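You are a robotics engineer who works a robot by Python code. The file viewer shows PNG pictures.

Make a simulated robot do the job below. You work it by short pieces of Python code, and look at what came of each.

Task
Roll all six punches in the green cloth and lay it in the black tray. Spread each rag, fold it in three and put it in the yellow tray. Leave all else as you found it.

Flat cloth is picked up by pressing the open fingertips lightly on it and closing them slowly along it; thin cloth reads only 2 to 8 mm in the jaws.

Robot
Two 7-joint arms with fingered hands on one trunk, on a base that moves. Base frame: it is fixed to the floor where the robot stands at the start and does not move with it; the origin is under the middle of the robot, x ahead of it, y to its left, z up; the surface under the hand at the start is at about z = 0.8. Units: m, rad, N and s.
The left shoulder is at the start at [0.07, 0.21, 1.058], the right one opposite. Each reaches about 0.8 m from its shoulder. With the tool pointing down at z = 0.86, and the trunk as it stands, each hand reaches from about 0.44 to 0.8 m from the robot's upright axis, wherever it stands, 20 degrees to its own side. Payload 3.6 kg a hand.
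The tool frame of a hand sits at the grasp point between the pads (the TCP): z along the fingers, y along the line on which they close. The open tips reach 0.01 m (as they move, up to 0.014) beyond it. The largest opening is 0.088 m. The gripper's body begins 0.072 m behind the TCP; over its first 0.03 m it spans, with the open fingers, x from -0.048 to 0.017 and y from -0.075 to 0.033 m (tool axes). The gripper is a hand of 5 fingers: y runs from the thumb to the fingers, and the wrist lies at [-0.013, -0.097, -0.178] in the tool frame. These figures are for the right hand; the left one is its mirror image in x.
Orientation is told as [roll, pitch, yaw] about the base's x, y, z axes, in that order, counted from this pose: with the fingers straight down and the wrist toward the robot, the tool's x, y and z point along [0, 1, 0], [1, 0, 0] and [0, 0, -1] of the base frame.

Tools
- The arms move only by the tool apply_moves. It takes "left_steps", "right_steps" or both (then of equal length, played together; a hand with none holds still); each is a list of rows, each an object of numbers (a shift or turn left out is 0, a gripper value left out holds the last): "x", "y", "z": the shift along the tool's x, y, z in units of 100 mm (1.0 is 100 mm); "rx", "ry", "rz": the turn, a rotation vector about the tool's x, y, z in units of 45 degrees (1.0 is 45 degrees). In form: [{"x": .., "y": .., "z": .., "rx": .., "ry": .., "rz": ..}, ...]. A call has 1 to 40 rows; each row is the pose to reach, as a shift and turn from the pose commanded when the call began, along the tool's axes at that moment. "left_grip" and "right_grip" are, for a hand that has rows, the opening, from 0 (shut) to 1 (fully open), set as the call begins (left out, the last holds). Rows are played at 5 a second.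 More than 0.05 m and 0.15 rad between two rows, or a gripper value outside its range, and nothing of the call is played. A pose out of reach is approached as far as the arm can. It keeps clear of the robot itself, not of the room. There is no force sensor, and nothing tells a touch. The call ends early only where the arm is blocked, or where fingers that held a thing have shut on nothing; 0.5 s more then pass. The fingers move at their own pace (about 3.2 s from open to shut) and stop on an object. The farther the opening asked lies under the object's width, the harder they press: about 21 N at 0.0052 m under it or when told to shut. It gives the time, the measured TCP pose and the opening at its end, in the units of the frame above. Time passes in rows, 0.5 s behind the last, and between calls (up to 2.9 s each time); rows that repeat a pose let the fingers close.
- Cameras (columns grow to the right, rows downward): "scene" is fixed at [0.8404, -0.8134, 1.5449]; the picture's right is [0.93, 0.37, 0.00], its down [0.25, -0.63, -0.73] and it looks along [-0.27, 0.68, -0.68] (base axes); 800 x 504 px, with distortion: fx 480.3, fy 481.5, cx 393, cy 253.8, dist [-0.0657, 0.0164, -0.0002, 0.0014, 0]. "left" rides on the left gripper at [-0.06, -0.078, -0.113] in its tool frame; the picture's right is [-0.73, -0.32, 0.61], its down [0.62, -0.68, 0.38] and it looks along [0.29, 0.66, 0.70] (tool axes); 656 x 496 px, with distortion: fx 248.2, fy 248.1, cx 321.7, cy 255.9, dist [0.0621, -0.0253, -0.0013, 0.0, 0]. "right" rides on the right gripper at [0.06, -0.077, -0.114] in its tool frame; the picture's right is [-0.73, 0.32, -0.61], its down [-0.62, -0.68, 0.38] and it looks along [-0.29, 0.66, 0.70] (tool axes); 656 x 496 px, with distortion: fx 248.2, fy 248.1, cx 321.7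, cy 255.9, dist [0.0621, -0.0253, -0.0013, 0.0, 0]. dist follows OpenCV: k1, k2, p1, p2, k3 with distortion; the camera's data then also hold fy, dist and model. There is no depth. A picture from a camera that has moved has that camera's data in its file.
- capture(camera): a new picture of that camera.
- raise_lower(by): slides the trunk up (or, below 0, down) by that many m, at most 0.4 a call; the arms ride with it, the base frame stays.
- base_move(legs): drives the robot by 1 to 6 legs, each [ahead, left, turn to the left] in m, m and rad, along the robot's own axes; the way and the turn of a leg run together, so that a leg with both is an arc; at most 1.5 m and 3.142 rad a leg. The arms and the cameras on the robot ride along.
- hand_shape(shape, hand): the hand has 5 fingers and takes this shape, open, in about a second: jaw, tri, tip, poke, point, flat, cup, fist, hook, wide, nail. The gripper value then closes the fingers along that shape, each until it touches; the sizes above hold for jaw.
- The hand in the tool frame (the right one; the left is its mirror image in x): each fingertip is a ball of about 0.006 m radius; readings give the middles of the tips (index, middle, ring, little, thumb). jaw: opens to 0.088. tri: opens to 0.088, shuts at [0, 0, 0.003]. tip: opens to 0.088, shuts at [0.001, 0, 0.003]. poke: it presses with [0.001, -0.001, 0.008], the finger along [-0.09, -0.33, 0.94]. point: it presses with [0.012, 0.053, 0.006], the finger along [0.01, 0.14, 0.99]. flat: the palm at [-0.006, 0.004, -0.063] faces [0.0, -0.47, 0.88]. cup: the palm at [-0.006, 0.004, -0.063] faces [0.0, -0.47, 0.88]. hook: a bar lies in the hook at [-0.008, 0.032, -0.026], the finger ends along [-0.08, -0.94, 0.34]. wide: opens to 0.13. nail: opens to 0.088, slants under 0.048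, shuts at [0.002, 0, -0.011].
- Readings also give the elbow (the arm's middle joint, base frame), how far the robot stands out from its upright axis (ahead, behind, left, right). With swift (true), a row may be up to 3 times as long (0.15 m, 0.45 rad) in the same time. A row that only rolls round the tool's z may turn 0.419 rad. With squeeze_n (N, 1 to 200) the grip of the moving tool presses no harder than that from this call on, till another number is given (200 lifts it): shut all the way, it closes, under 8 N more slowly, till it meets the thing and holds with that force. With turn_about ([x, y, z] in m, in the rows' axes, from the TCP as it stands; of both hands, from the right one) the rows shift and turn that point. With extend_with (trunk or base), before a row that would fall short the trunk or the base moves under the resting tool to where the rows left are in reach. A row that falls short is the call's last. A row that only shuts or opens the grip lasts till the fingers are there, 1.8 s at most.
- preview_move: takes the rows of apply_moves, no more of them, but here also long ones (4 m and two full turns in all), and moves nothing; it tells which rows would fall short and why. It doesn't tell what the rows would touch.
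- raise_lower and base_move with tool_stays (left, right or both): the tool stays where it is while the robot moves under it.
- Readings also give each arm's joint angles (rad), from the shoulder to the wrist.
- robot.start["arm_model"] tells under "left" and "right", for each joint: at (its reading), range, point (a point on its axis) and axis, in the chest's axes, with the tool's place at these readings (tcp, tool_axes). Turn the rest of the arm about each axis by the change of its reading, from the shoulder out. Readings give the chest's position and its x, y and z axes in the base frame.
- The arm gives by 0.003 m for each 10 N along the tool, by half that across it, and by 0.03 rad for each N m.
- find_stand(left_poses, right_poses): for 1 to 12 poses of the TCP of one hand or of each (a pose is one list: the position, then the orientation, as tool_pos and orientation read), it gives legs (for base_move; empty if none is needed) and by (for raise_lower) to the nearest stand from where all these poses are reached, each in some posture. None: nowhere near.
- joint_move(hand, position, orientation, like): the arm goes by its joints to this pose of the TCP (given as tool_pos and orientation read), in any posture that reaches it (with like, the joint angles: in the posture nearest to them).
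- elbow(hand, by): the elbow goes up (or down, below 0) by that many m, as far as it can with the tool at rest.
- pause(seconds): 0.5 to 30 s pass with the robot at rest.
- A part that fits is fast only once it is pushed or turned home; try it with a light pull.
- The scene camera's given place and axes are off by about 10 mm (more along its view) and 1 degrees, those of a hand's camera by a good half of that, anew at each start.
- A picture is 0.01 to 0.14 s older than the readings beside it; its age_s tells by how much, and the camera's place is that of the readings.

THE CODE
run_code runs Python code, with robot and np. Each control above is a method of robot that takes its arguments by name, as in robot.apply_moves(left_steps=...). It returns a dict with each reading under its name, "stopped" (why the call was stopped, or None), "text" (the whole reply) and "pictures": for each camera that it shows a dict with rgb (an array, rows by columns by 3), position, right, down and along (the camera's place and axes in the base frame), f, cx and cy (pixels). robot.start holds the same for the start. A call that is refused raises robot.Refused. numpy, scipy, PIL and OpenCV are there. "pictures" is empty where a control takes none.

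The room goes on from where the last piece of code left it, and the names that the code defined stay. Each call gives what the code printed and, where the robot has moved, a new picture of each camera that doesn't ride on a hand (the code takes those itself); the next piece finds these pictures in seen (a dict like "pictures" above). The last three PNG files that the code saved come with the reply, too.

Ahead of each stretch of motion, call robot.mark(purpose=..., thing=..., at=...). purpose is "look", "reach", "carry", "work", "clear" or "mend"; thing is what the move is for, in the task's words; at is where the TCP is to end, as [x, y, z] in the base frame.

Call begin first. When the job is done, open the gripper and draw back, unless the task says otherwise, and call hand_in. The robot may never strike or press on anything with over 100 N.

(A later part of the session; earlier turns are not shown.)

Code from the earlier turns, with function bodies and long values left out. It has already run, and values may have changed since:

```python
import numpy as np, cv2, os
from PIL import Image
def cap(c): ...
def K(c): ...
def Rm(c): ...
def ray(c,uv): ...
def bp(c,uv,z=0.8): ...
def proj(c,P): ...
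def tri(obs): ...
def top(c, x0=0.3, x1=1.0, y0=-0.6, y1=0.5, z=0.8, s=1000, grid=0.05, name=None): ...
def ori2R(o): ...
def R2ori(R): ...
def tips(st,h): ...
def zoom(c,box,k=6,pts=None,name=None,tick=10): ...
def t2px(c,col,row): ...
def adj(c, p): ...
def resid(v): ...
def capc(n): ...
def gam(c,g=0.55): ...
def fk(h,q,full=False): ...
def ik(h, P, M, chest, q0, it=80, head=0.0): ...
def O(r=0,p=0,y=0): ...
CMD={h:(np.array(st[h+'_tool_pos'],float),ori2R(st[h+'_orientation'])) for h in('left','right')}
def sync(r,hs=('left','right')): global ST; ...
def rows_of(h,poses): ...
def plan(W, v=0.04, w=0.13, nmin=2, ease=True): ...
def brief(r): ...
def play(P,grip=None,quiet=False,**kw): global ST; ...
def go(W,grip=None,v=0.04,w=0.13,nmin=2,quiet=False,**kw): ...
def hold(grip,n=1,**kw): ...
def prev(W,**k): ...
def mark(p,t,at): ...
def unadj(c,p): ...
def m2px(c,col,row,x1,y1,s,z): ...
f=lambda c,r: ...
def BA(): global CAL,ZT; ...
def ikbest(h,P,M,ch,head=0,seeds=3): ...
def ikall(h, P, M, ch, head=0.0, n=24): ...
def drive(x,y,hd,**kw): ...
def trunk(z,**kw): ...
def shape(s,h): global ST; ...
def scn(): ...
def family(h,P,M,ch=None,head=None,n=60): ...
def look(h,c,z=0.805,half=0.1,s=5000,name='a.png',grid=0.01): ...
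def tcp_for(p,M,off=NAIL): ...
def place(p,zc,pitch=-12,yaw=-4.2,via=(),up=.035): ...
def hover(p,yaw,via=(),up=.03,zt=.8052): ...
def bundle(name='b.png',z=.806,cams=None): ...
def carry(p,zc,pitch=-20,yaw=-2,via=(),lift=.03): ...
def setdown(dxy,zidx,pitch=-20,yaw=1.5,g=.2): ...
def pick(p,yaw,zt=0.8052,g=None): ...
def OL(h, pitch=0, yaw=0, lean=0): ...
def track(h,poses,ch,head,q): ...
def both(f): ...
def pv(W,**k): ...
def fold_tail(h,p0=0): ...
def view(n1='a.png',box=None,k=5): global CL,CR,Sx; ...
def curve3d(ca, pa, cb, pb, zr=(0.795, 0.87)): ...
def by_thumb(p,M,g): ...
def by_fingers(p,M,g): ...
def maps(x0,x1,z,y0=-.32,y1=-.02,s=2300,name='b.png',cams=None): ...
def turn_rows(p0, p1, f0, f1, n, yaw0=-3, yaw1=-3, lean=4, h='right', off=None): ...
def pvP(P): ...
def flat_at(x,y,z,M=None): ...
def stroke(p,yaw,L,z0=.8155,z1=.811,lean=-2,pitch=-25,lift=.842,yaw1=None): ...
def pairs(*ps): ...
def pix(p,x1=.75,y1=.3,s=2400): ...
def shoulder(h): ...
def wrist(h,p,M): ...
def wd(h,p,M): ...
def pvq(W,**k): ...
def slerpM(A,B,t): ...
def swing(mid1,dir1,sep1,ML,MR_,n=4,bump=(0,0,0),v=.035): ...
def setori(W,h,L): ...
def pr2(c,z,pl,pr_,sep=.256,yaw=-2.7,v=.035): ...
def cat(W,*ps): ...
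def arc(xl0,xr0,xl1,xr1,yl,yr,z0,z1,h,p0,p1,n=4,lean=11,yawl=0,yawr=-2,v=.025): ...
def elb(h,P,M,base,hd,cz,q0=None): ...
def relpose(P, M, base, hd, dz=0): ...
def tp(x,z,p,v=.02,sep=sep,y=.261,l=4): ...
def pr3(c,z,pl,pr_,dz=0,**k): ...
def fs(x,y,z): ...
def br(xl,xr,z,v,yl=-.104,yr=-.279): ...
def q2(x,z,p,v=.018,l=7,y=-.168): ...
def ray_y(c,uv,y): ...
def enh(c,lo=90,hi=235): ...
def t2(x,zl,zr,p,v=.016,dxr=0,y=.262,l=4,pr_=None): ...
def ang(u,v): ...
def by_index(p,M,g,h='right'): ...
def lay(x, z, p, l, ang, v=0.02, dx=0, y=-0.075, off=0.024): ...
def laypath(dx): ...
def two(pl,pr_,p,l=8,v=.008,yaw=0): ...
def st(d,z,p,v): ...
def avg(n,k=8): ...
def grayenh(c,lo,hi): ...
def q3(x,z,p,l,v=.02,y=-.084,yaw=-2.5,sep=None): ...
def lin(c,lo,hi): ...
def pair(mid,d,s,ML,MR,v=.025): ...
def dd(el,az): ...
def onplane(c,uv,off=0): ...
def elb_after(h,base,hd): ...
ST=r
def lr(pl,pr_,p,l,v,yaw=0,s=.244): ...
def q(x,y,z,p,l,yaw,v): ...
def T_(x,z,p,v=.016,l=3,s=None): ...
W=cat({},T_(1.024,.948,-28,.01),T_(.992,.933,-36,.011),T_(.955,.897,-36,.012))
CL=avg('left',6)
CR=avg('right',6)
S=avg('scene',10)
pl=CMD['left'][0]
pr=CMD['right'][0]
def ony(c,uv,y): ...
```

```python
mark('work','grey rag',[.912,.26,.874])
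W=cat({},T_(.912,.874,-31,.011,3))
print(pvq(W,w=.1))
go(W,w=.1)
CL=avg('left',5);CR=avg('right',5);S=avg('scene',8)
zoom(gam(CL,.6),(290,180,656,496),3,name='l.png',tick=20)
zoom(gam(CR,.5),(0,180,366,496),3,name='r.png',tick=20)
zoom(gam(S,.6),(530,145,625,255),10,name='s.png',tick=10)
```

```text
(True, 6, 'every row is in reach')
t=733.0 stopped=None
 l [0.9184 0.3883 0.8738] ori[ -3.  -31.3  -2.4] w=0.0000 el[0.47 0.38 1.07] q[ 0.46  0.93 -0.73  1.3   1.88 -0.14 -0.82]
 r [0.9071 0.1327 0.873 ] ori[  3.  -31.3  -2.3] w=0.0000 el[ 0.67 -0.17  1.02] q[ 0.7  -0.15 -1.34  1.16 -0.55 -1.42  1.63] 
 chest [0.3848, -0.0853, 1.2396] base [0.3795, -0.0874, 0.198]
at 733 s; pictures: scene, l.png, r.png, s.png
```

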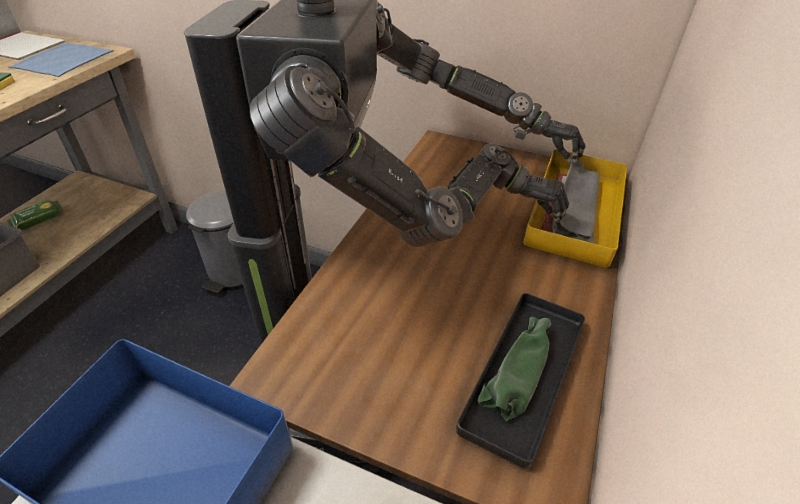

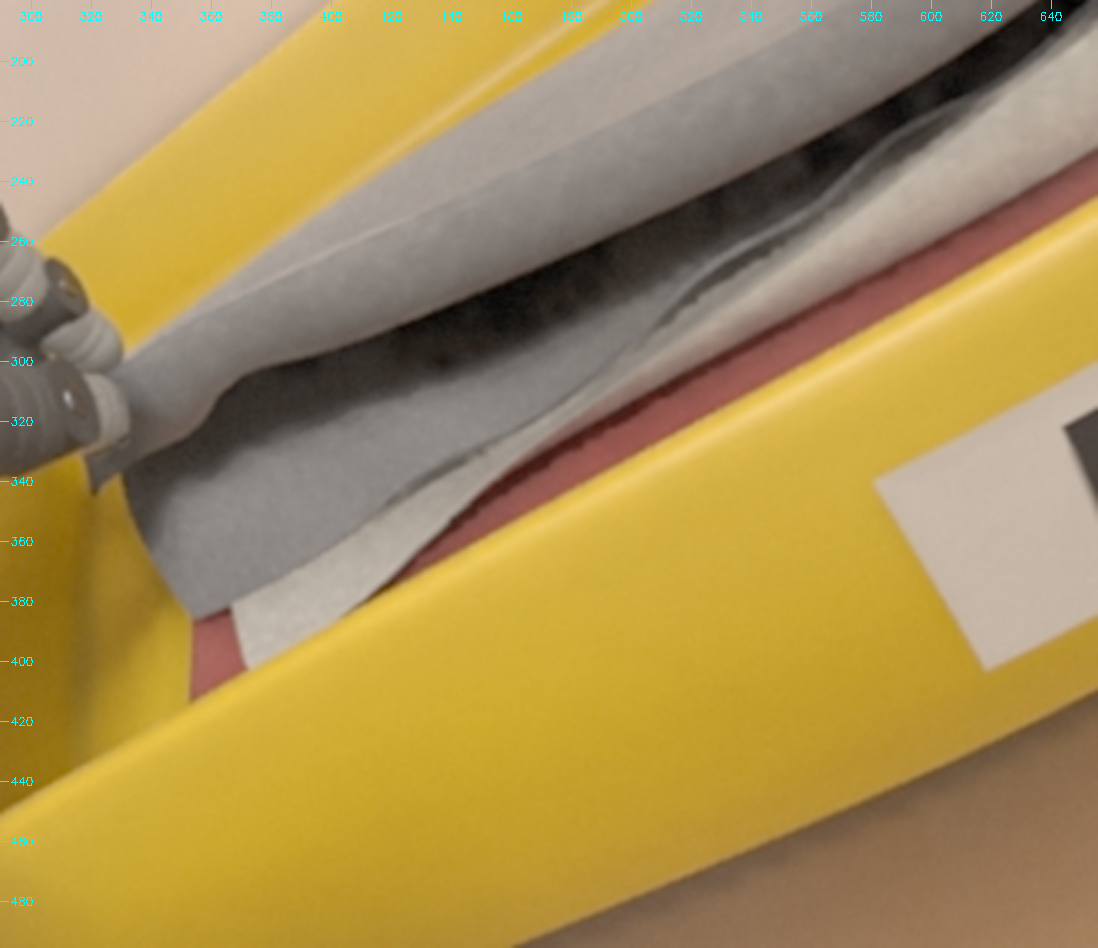

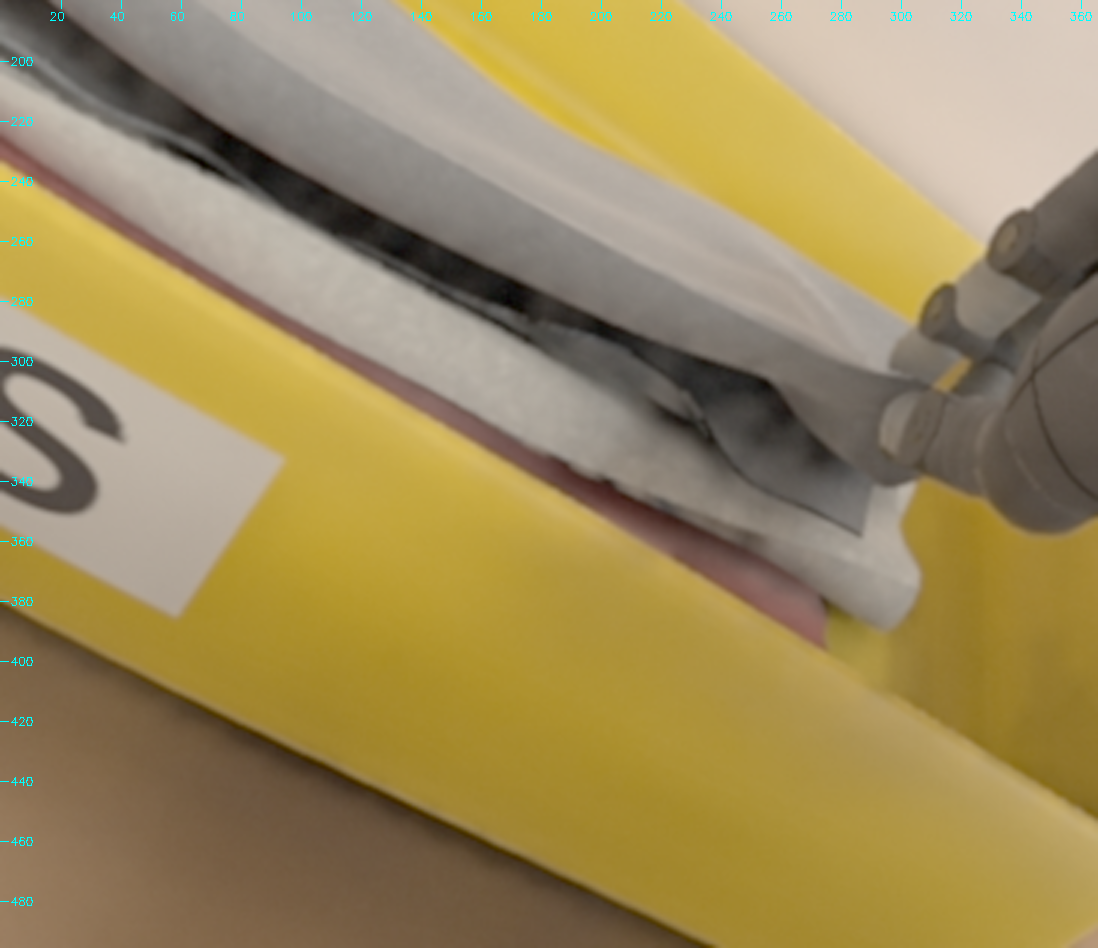

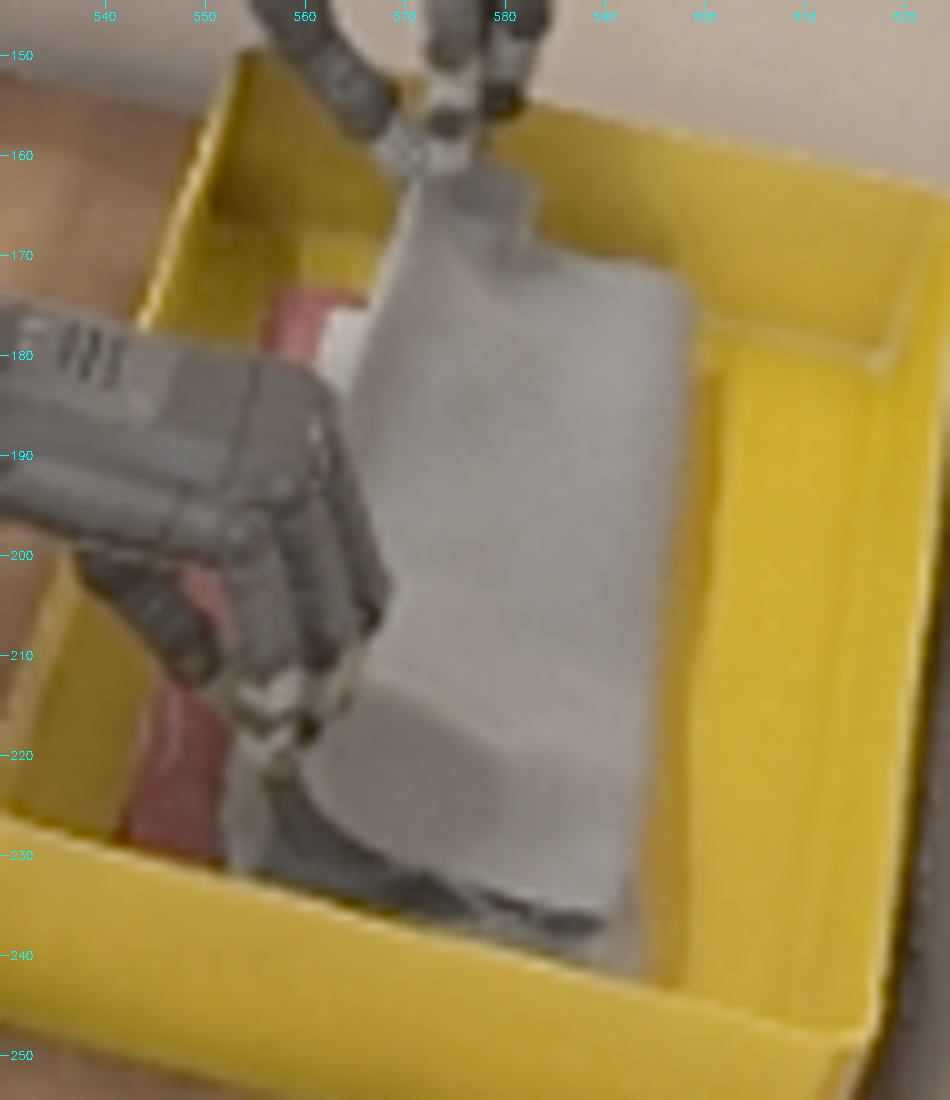

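```python
mark('work','grey rag',[.901,.26,.848])
W=cat({},T_(.902,.861,-22,.008,2),T_(.901,.848,-13,.007,1,.2555))
print(pvq(W,w=.08))
go(W,w=.08)
CL=avg('left',3);CR=avg('right',3);S=avg('scene',6)
Image.fromarray(np.hstack([gam(CL,.7)['rgb'],gam(CR,.6)['rgb']])).save('a.png')
zoom(gam(S,.6),(525,145,625,255),10,name='s.png',tick=10)
```

```text
(True, 6, 'every row is in reach')
t=734.9 stopped=None
 l [0.9074 0.3884 0.8476] ori[ -1.1 -13.   -2.4] w=0.0000 el[0.55 0.4  1.2 ] q[ 1.44  0.94 -2.22  1.28  2.24  0.06 -0.46]
 r [0.8963 0.1335 0.8469] ori[  1.2 -13.1  -2.1] w=0.0000 el[ 0.68 -0.16  1.03] q[ 0.75 -0.17 -1.26  1.12 -0.21 -1.41  1.49] 
 chest [0.3851, -0.0851, 1.2403] base [0.3794, -0.0874, 0.198]
at 735 s; pictures: scene, a.png, s.png
```

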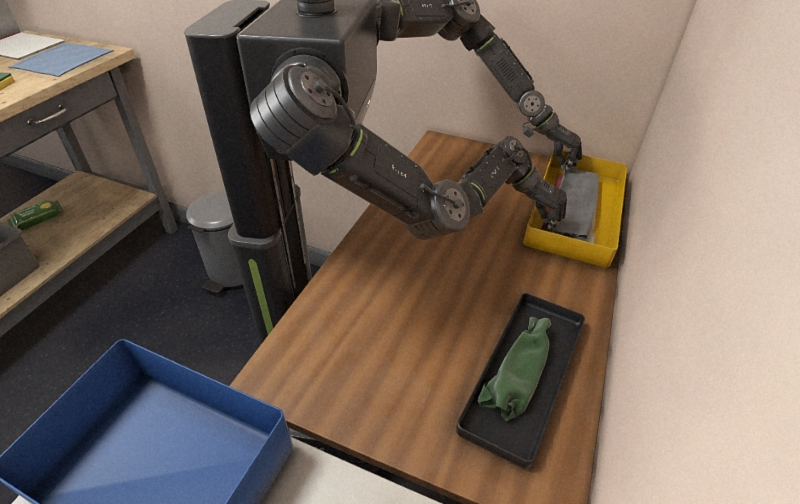

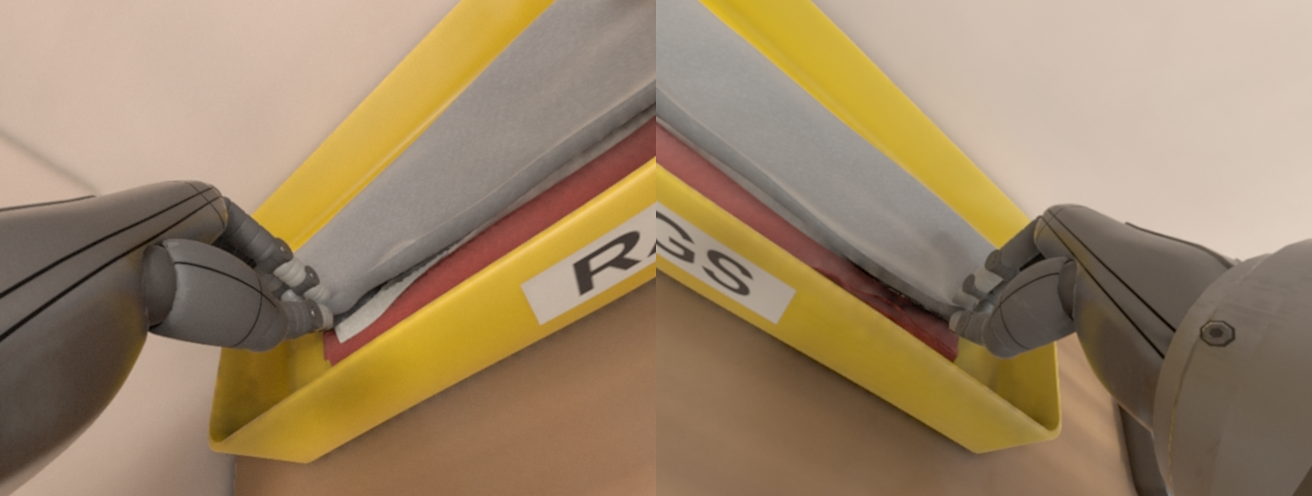

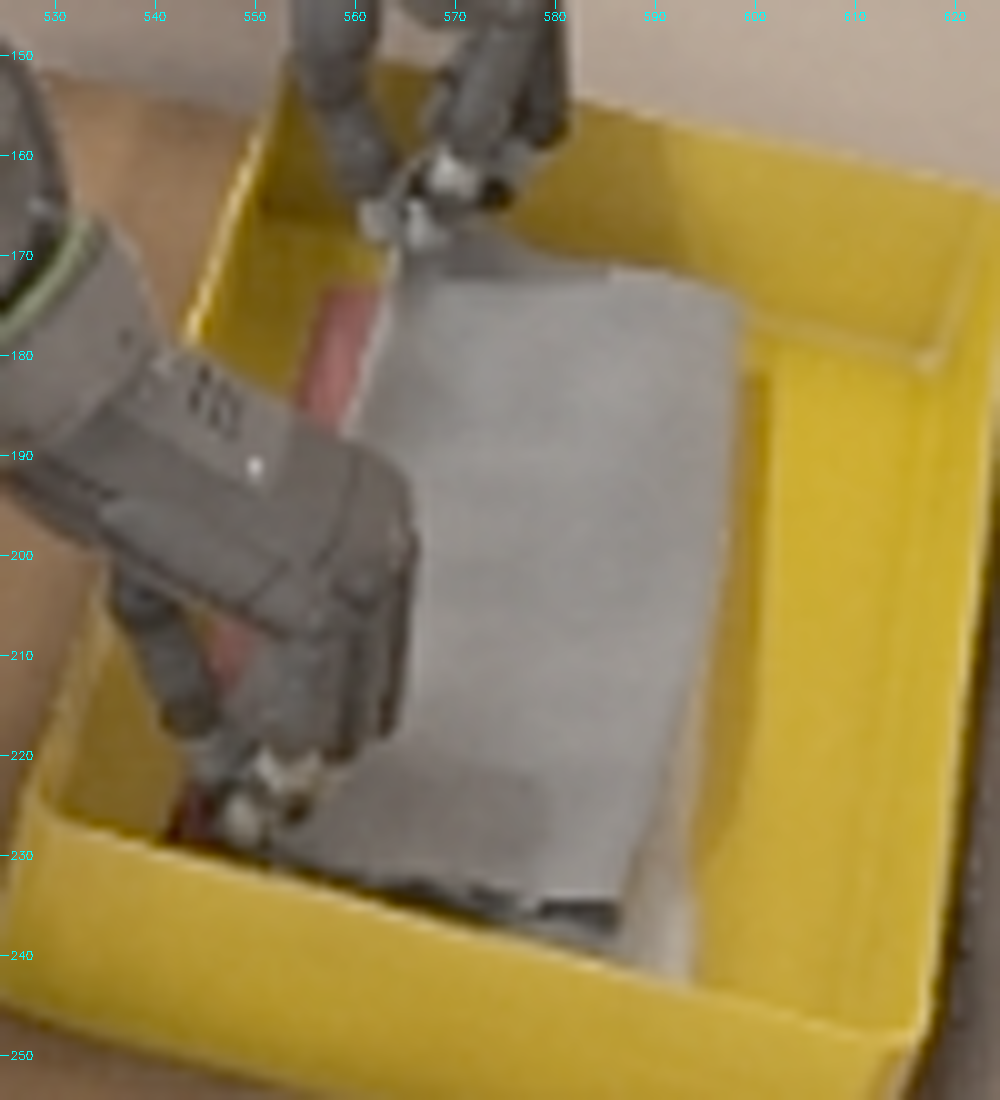

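```python
mark('clear','grey rag',[.89,.26,.94])
P={h:[] for h in('left','right')}
for x,z,p in [(.902,.848,-12),(.903,.849,-11),(.903,.85,-10),(.903,.851,-10),(.903,.852,-10)]:
    q_=T_(x,z,p,.01,1,.2555)
    for h in P: P[h].append(q_[h][:2])
play(P,{'left':.28,'right':.28},quiet=True)
W=cat({},T_(.902,.876,-10,.012,2,.2555),T_(.89,.94,-10,.025,5,.26))
print(pvq(W));go(W)
CL=avg('left',4);CR=avg('right',4);S=avg('scene',6)
Image.fromarray(np.hstack([gam(CL,.7)['rgb'],gam(CR,.6)['rgb']])).save('a.png')
zoom(gam(S,.6),(520,135,630,260),9,name='s.png',tick=10)
```

```text
(False, 6, "right hand would fall short: row 3, 4, 5, 6 (row 3: the arm would meet the robot's body; short by 0.014 m and 0.017 rad; another posture of the arm reaches the last pose;")
OFF left 0.06050565741008947 0.04563499892832776
OFF right 0.07535169659523397 0.05873175520643117
t: 737.6
left_tool_pos: [0.9077, 0.3883, 0.8808]
left_orientation: [-0.042, -0.175, -0.04]
left_width: 0.0252
left_shape: jaw
left_fingertips: [[-0.0047, 0.0181, 0.003], [0.0088, 0.0182, 0.0035], [0.023, 0.0184, 0.0011], [0.0362, 0.02, -0.0099], [0.0005, -0.0187, 0.0019]]
left_joint angles: [1.641, 0.927, -2.412, 1.339, 2.306, -0.003, -0.401]
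left_elbow: [0.559, 0.401, 1.232]
right_tool_pos: [0.8981, 0.1329, 0.8659]
right_orientation: [0.028, -0.176, -0.038]
right_width: 0.0264
right_shape: jaw
right_fingertips: [[0.0051, 0.018, 0.0028], [-0.0088, 0.0198, 0.003], [-0.0235, 0.0186, 0.0016], [-0.0353, 0.019, -0.0101], [0.0, -0.0202, 0.0019]]
right_joint angles: [0.639, -0.223, -1.007, 1.176, -0.351, -1.415, 1.279]
right_elbow: [0.658, -0.153, 1.013]
right hand out of reach, approached as far as the arm can: row 3 (row 3: the arm would meet the robot's body; short by 0.014 m and 0.017 rad)
left joints allow a turn about the tool's z of: [0.0, 0.0]
right joints allow a turn about the tool's z of: [0.0, -2.269]
trunk travel left (down, up): [-0.776, 0.164]
robot x, y, heading: [0.3795, -0.0874, 0.198]
stands out: [0.66, 0.27, 0.52, 0.27]
chest position: [0.385, -0.0852, 1.2396]
chest axes: [[0.9799, 0.1995, -0.0028], [-0.1996, 0.9799, -0.0019], [0.0024, 0.0024, 1.0]]
Traceback (most recent call last):
  File "code313", line 8, in <module>
    print(pvq(W));go(W)
                  ~~^^^
  File "code8", line 64, in go
    def go(W,grip=None,v=0.04,w=0.13,nmin=2,quiet=False,**kw): return play(plan(W,v,w,nmin),grip,quiet,**kw)
                                                                      ~~~~^^^^^^^^^^^^^^^^^^^^^^^^^^^^^^^^^^
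  File "code8", line 61, in play
    print(r['text']);sync(r,hs);raise RuntimeError('move fell short or was stopped')
                                ^^^^^^^^^^^^^^^^^^^^^^^^^^^^^^^^^^^^^^^^^^^^^^^^^^^^
RuntimeError: move fell short or was stopped
at 738 s; pictures: scene
```

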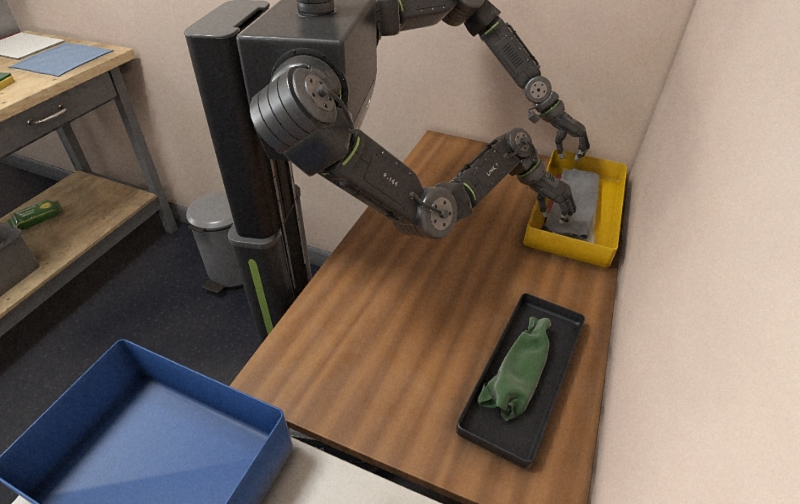

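```python
CL=avg('left',4);CR=avg('right',4);S=avg('scene',6)
Image.fromarray(np.hstack([gam(CL,.7)['rgb'],gam(CR,.6)['rgb']])).save('a.png')
zoom(gam(S,.6),(520,135,630,260),9,name='s.png',tick=10)
```

```text
at 738 s; pictures: a.png, s.png
```

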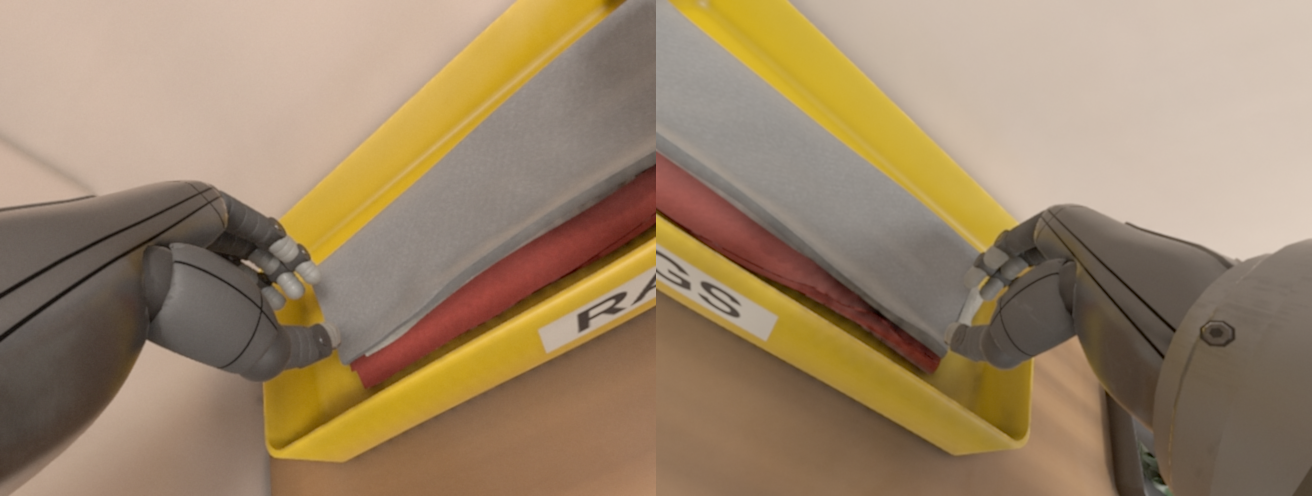

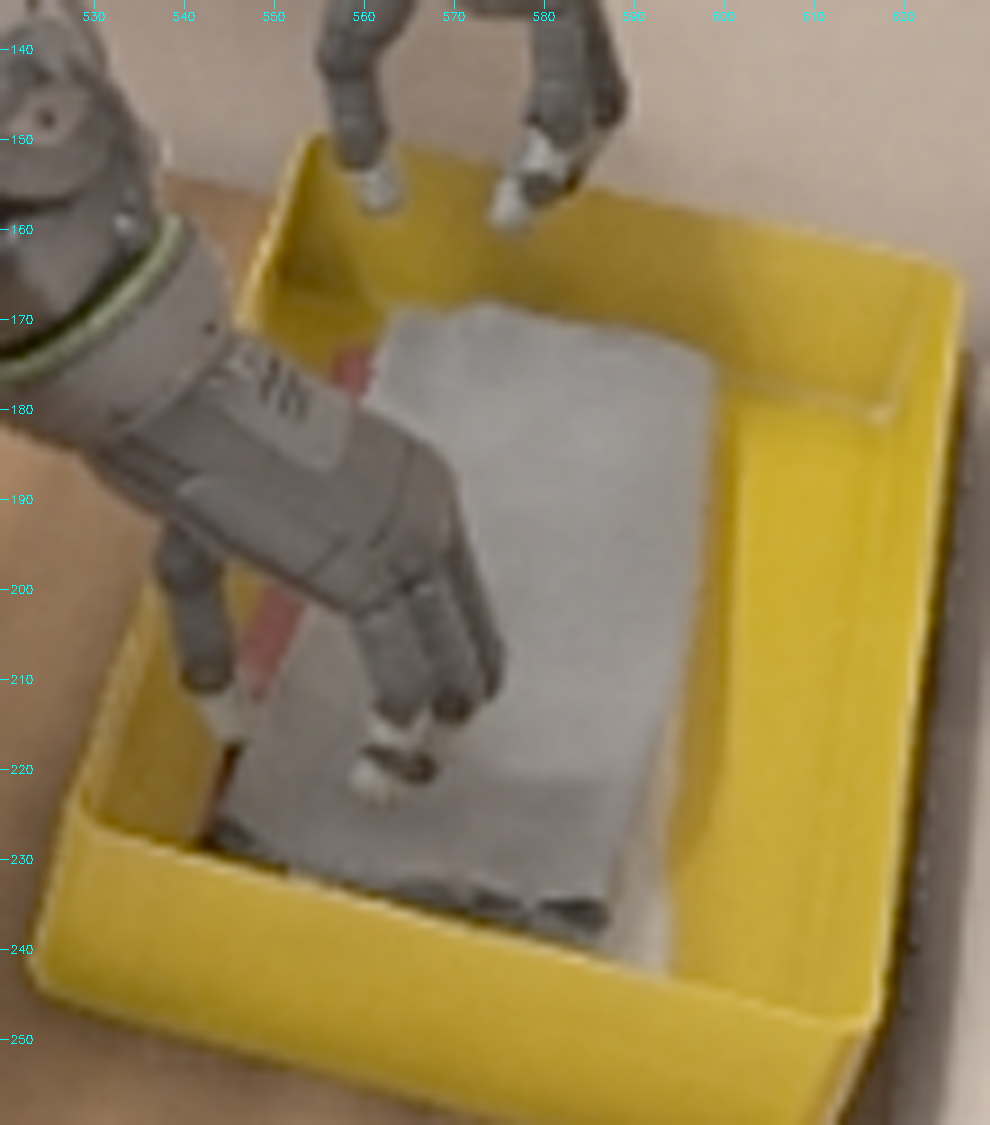

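```python
mark('clear','grey rag',[.9,.26,.985])
r=trunk(1.35);brief(r)
CL=avg('left',5);CR=avg('right',5);S=avg('scene',8)
zoom(gam(CL,.7),(280,120,656,496),3,name='l.png',tick=20)
zoom(gam(CR,.6),(0,120,376,496),3,name='r.png',tick=20)
zoom(gam(S,.6),(520,135,630,260),9,name='s.png',tick=10)
```

```text
t=739.6 stopped=None
 l [0.9077 0.3883 0.9907] ori[ -2.4 -10.   -2.3] w=0.0252 el[0.56 0.4  1.34] q[ 1.64  0.93 -2.41  1.34  2.52  0.   -0.62]
 r [0.8978 0.1331 0.9761] ori[  1.5 -10.2  -2.2] w=0.0264 el[ 0.66 -0.15  1.12] q[ 0.63 -0.22 -1.    1.18 -0.36 -1.42  1.28] 
 chest [0.3856, -0.0847, 1.3504] base [0.3795, -0.0874, 0.198]
at 740 s; pictures: scene, l.png, r.png, s.png
```

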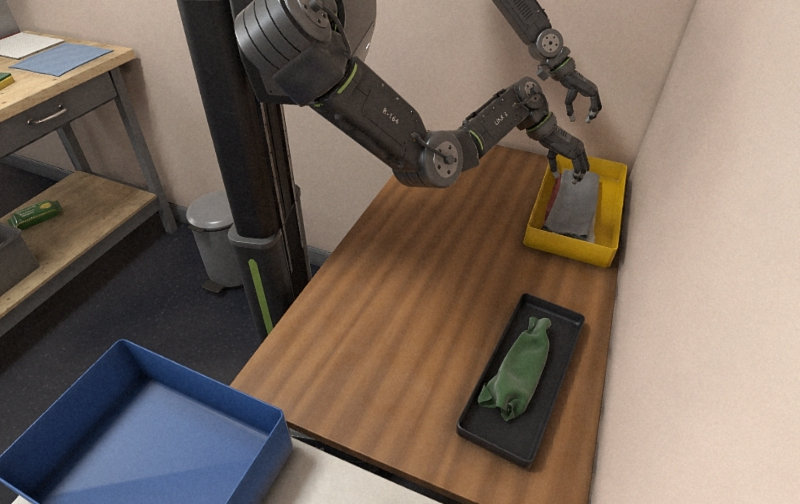

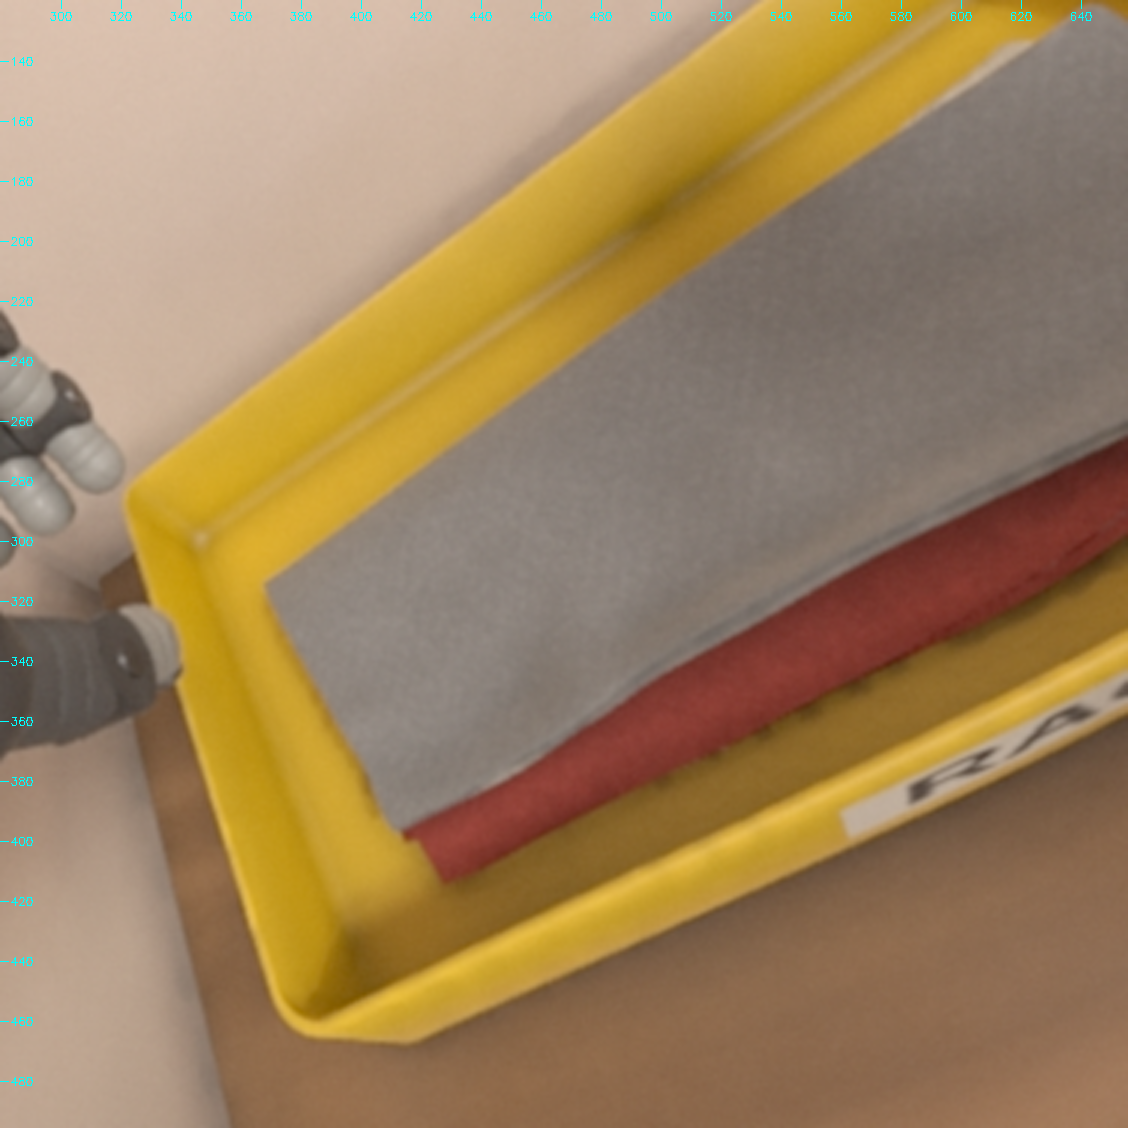

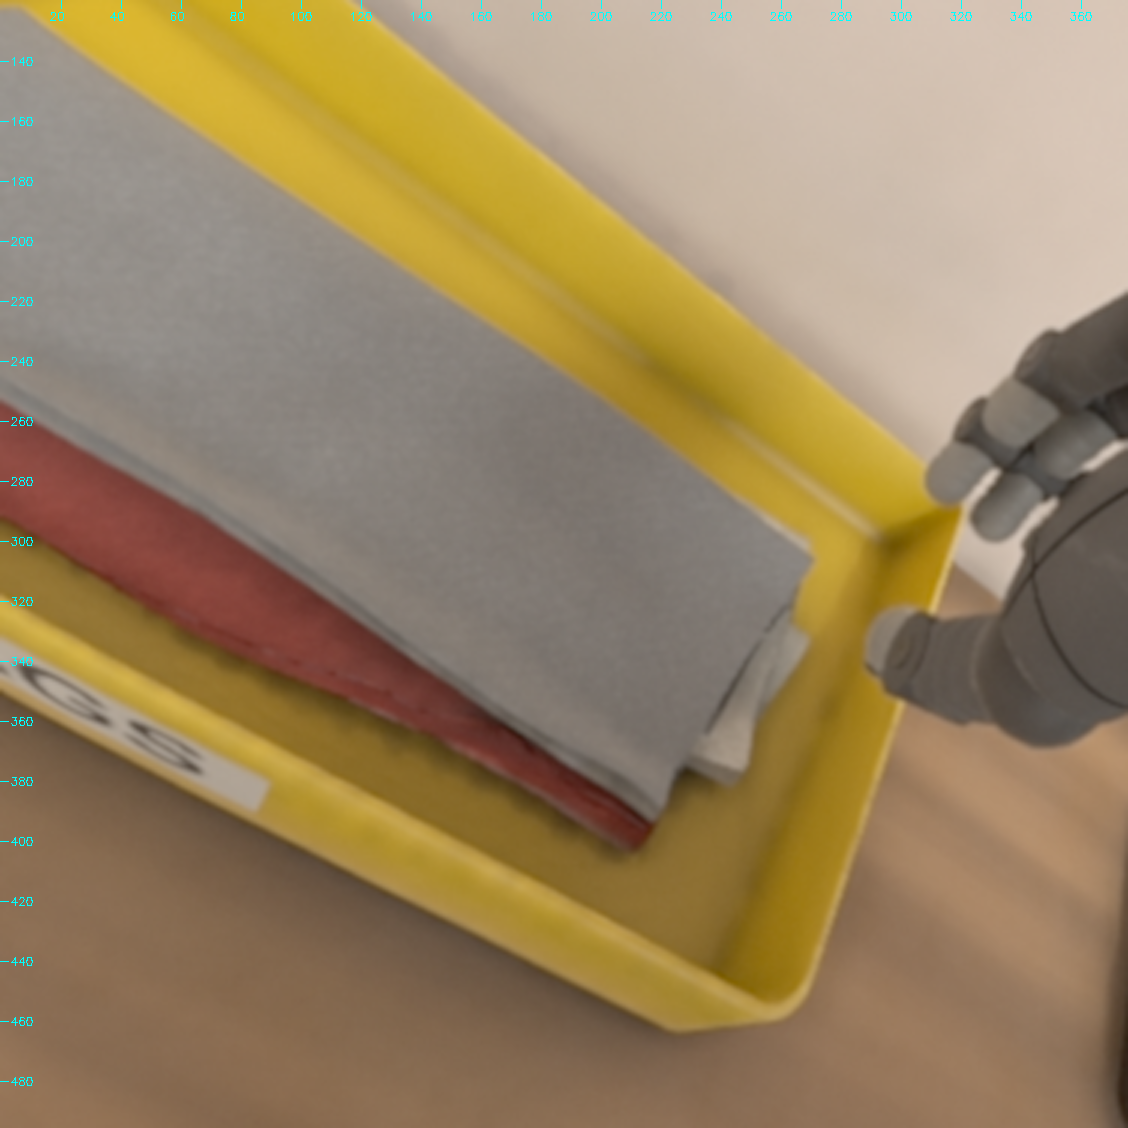

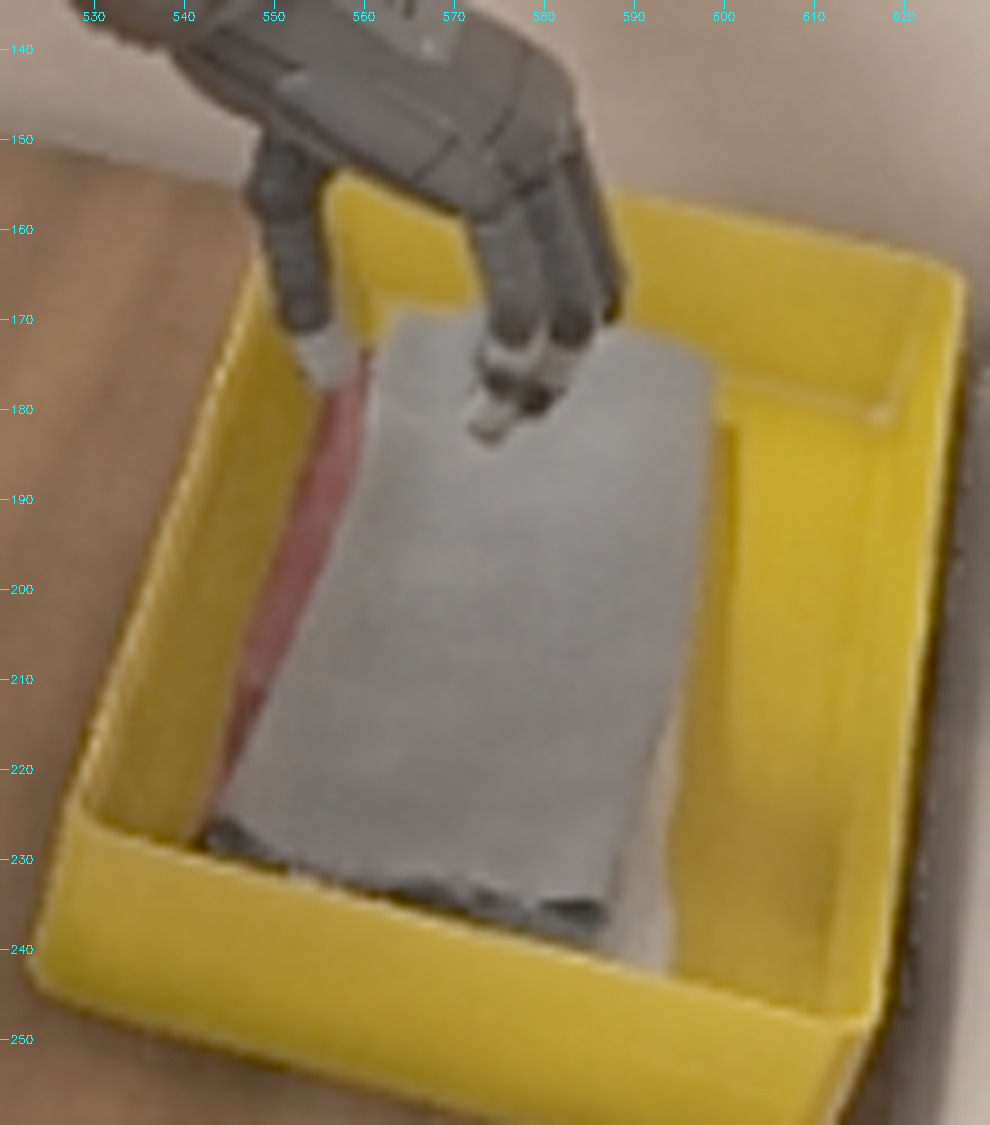

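```python
print('far L',tri([(CL,(368,315)),(S,(599,175))]))
print('near L',tri([(CL,(412,396)),(S,(563,169.5))]))
print('far R',tri([(CR,(270,308)),(S,(588,234))]))
print('near R',tri([(CR,(220,390)),(S,(542.5,227))]))
for c,uv in [(CL,(368,315)),(CL,(412,396)),(CR,(270,308)),(CR,(220,390)),(CL,(500,217)),(CL,(560,305))]: print(np.round(bp(c,uv,.835),3))
Wc={h:[(CMD[h][0]+[-.0,0,0],CMD[h][1])] for h in CMD}
print(CMD['left'][0],CMD['right'][0])
```

```text
far L (array([0.9985, 0.4113, 0.8257]), [array([-0.,  0.]), array([-0.,  0.])])
near L (array([0.9031, 0.4124, 0.8198]), [array([1. , 1.2]), array([ 0.4, -0. ])])
far R (array([0.9797, 0.1156, 0.842 ]), [array([ 0.9, -2.7]), array([-1.4,  0.5])])
near R (array([0.8818, 0.122 , 0.8301]), [array([-0.8,  1.9]), array([ 0.7, -0. ])])
[0.992 0.409 0.835]
[0.899 0.408 0.835]
[0.981 0.113 0.835]
[0.882 0.123 0.835]
[0.993 0.239 0.835]
[0.9   0.274 0.835]
[0.9077 0.3883 0.9907] [0.8978 0.1331 0.9761]
at 740 s; pictures: none, as the robot has not moved
```

```python
mark('clear','grey rag',[.72,.13,.985])
play({h:[CMD[h]] for h in('left','right')},{'left':1,'right':1},quiet=True,squeeze_n=200)
drive(.18,-.07,0)
```

```text
t=743.3 stopped=None
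 l [0.7921 0.295  0.9905] ori[ -2.4  -9.9 -13.3] w=0.0829 el[0.45 0.37 1.34] q[ 1.64  0.92 -2.42  1.34  2.52  0.   -0.61]
 r [0.7339 0.0464 0.9761] ori[  1.6 -10.1 -13.2] w=0.0879 el[ 0.44 -0.19  1.12] q[ 0.63 -0.22 -1.    1.18 -0.36 -1.42  1.28] 
 chest [0.1891, -0.0691, 1.3504] base [0.1827, -0.0712, 0.011]
at 743 s; pictures: scene
```

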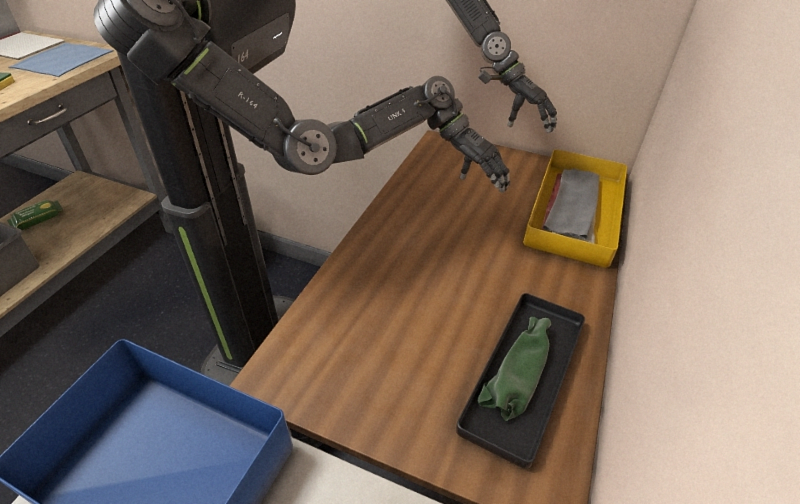

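```python
S=avg('scene',6);CL=avg('left',2);CR=avg('right',2)
Image.fromarray(np.hstack([gam(CL,.75)['rgb'],gam(CR,.7)['rgb']])).save('a.png')
zoom(gam(S,.7),(430,130,660,480),3,name='s.png',tick=20)
S0=robot.start['pictures']['scene']['rgb'] if 'pictures' in robot.start and 'scene' in robot.start['pictures'] else None
if S0 is not None: Image.fromarray(np.vstack([np.array(S0).astype(np.uint8),np.clip(S['rgb'],0,255).astype(np.uint8)])).save('cmp.png')
print(ST['left_width'],ST['right_width'])
```

```text
0.0829 0.0879
at 743 s; pictures: a.png, s.png, cmp.png
```

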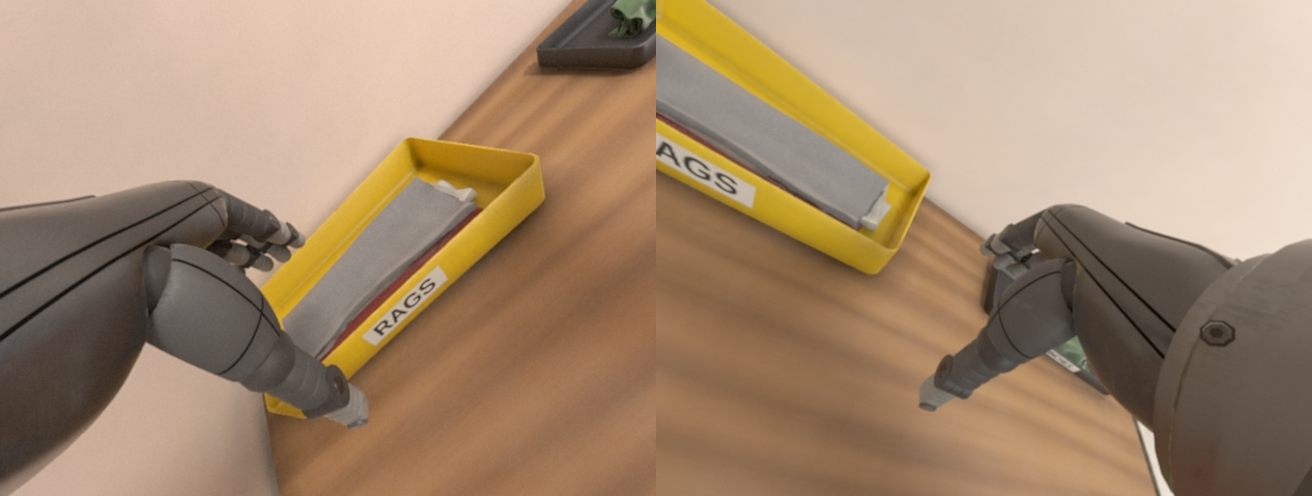

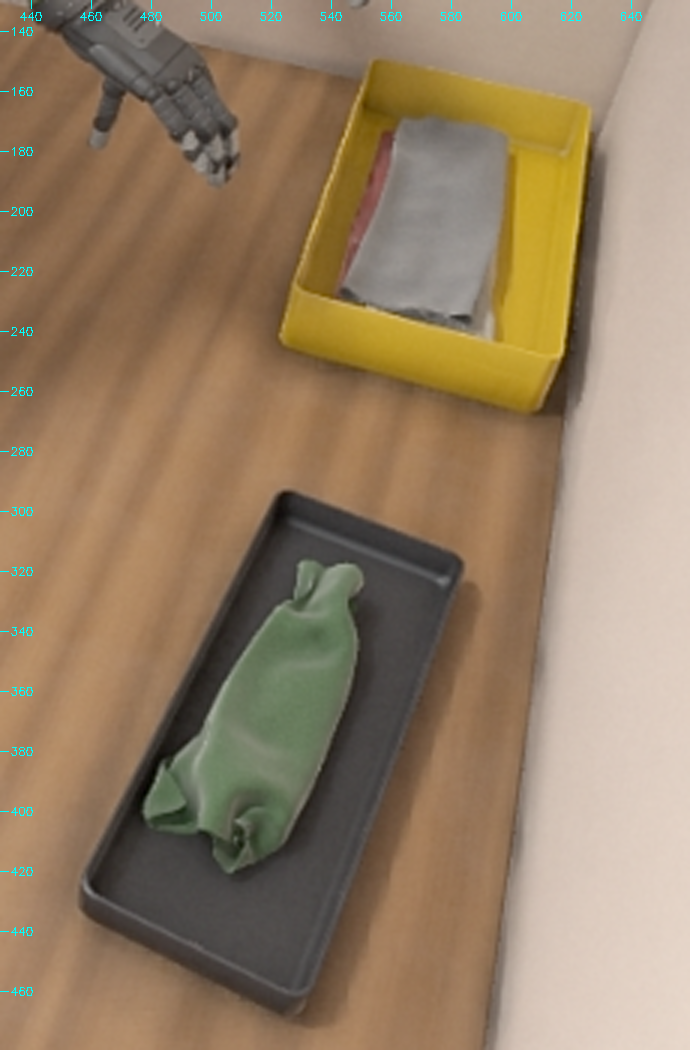

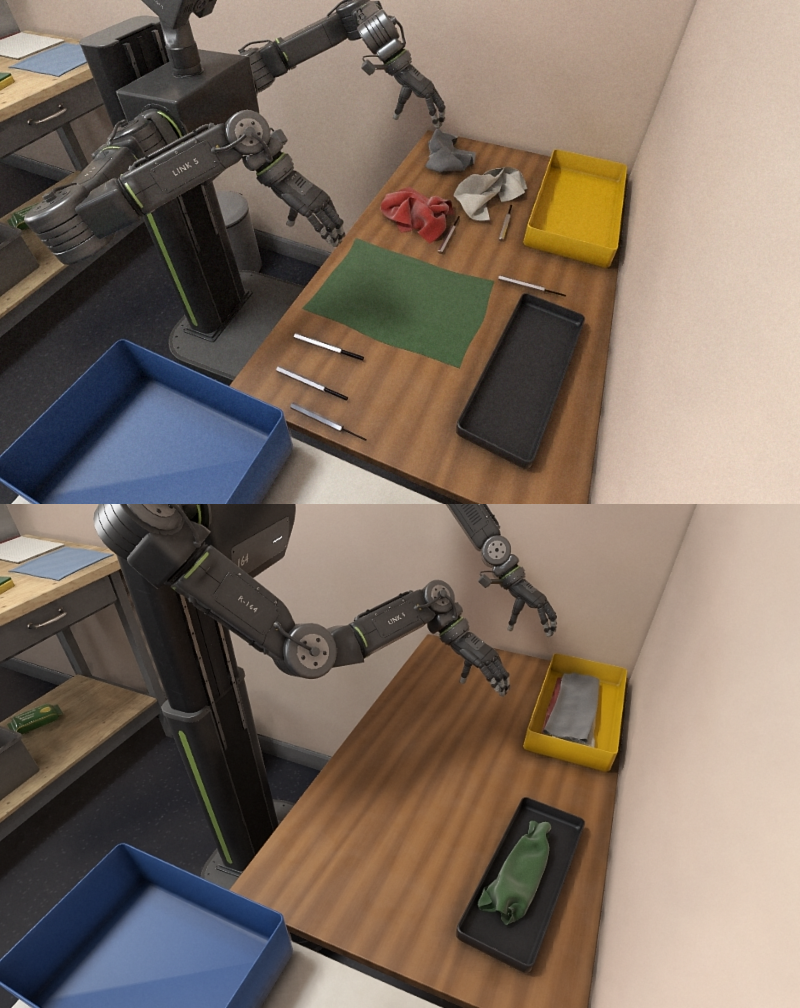

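Request:
hand_in()

```text
Handed in.
```

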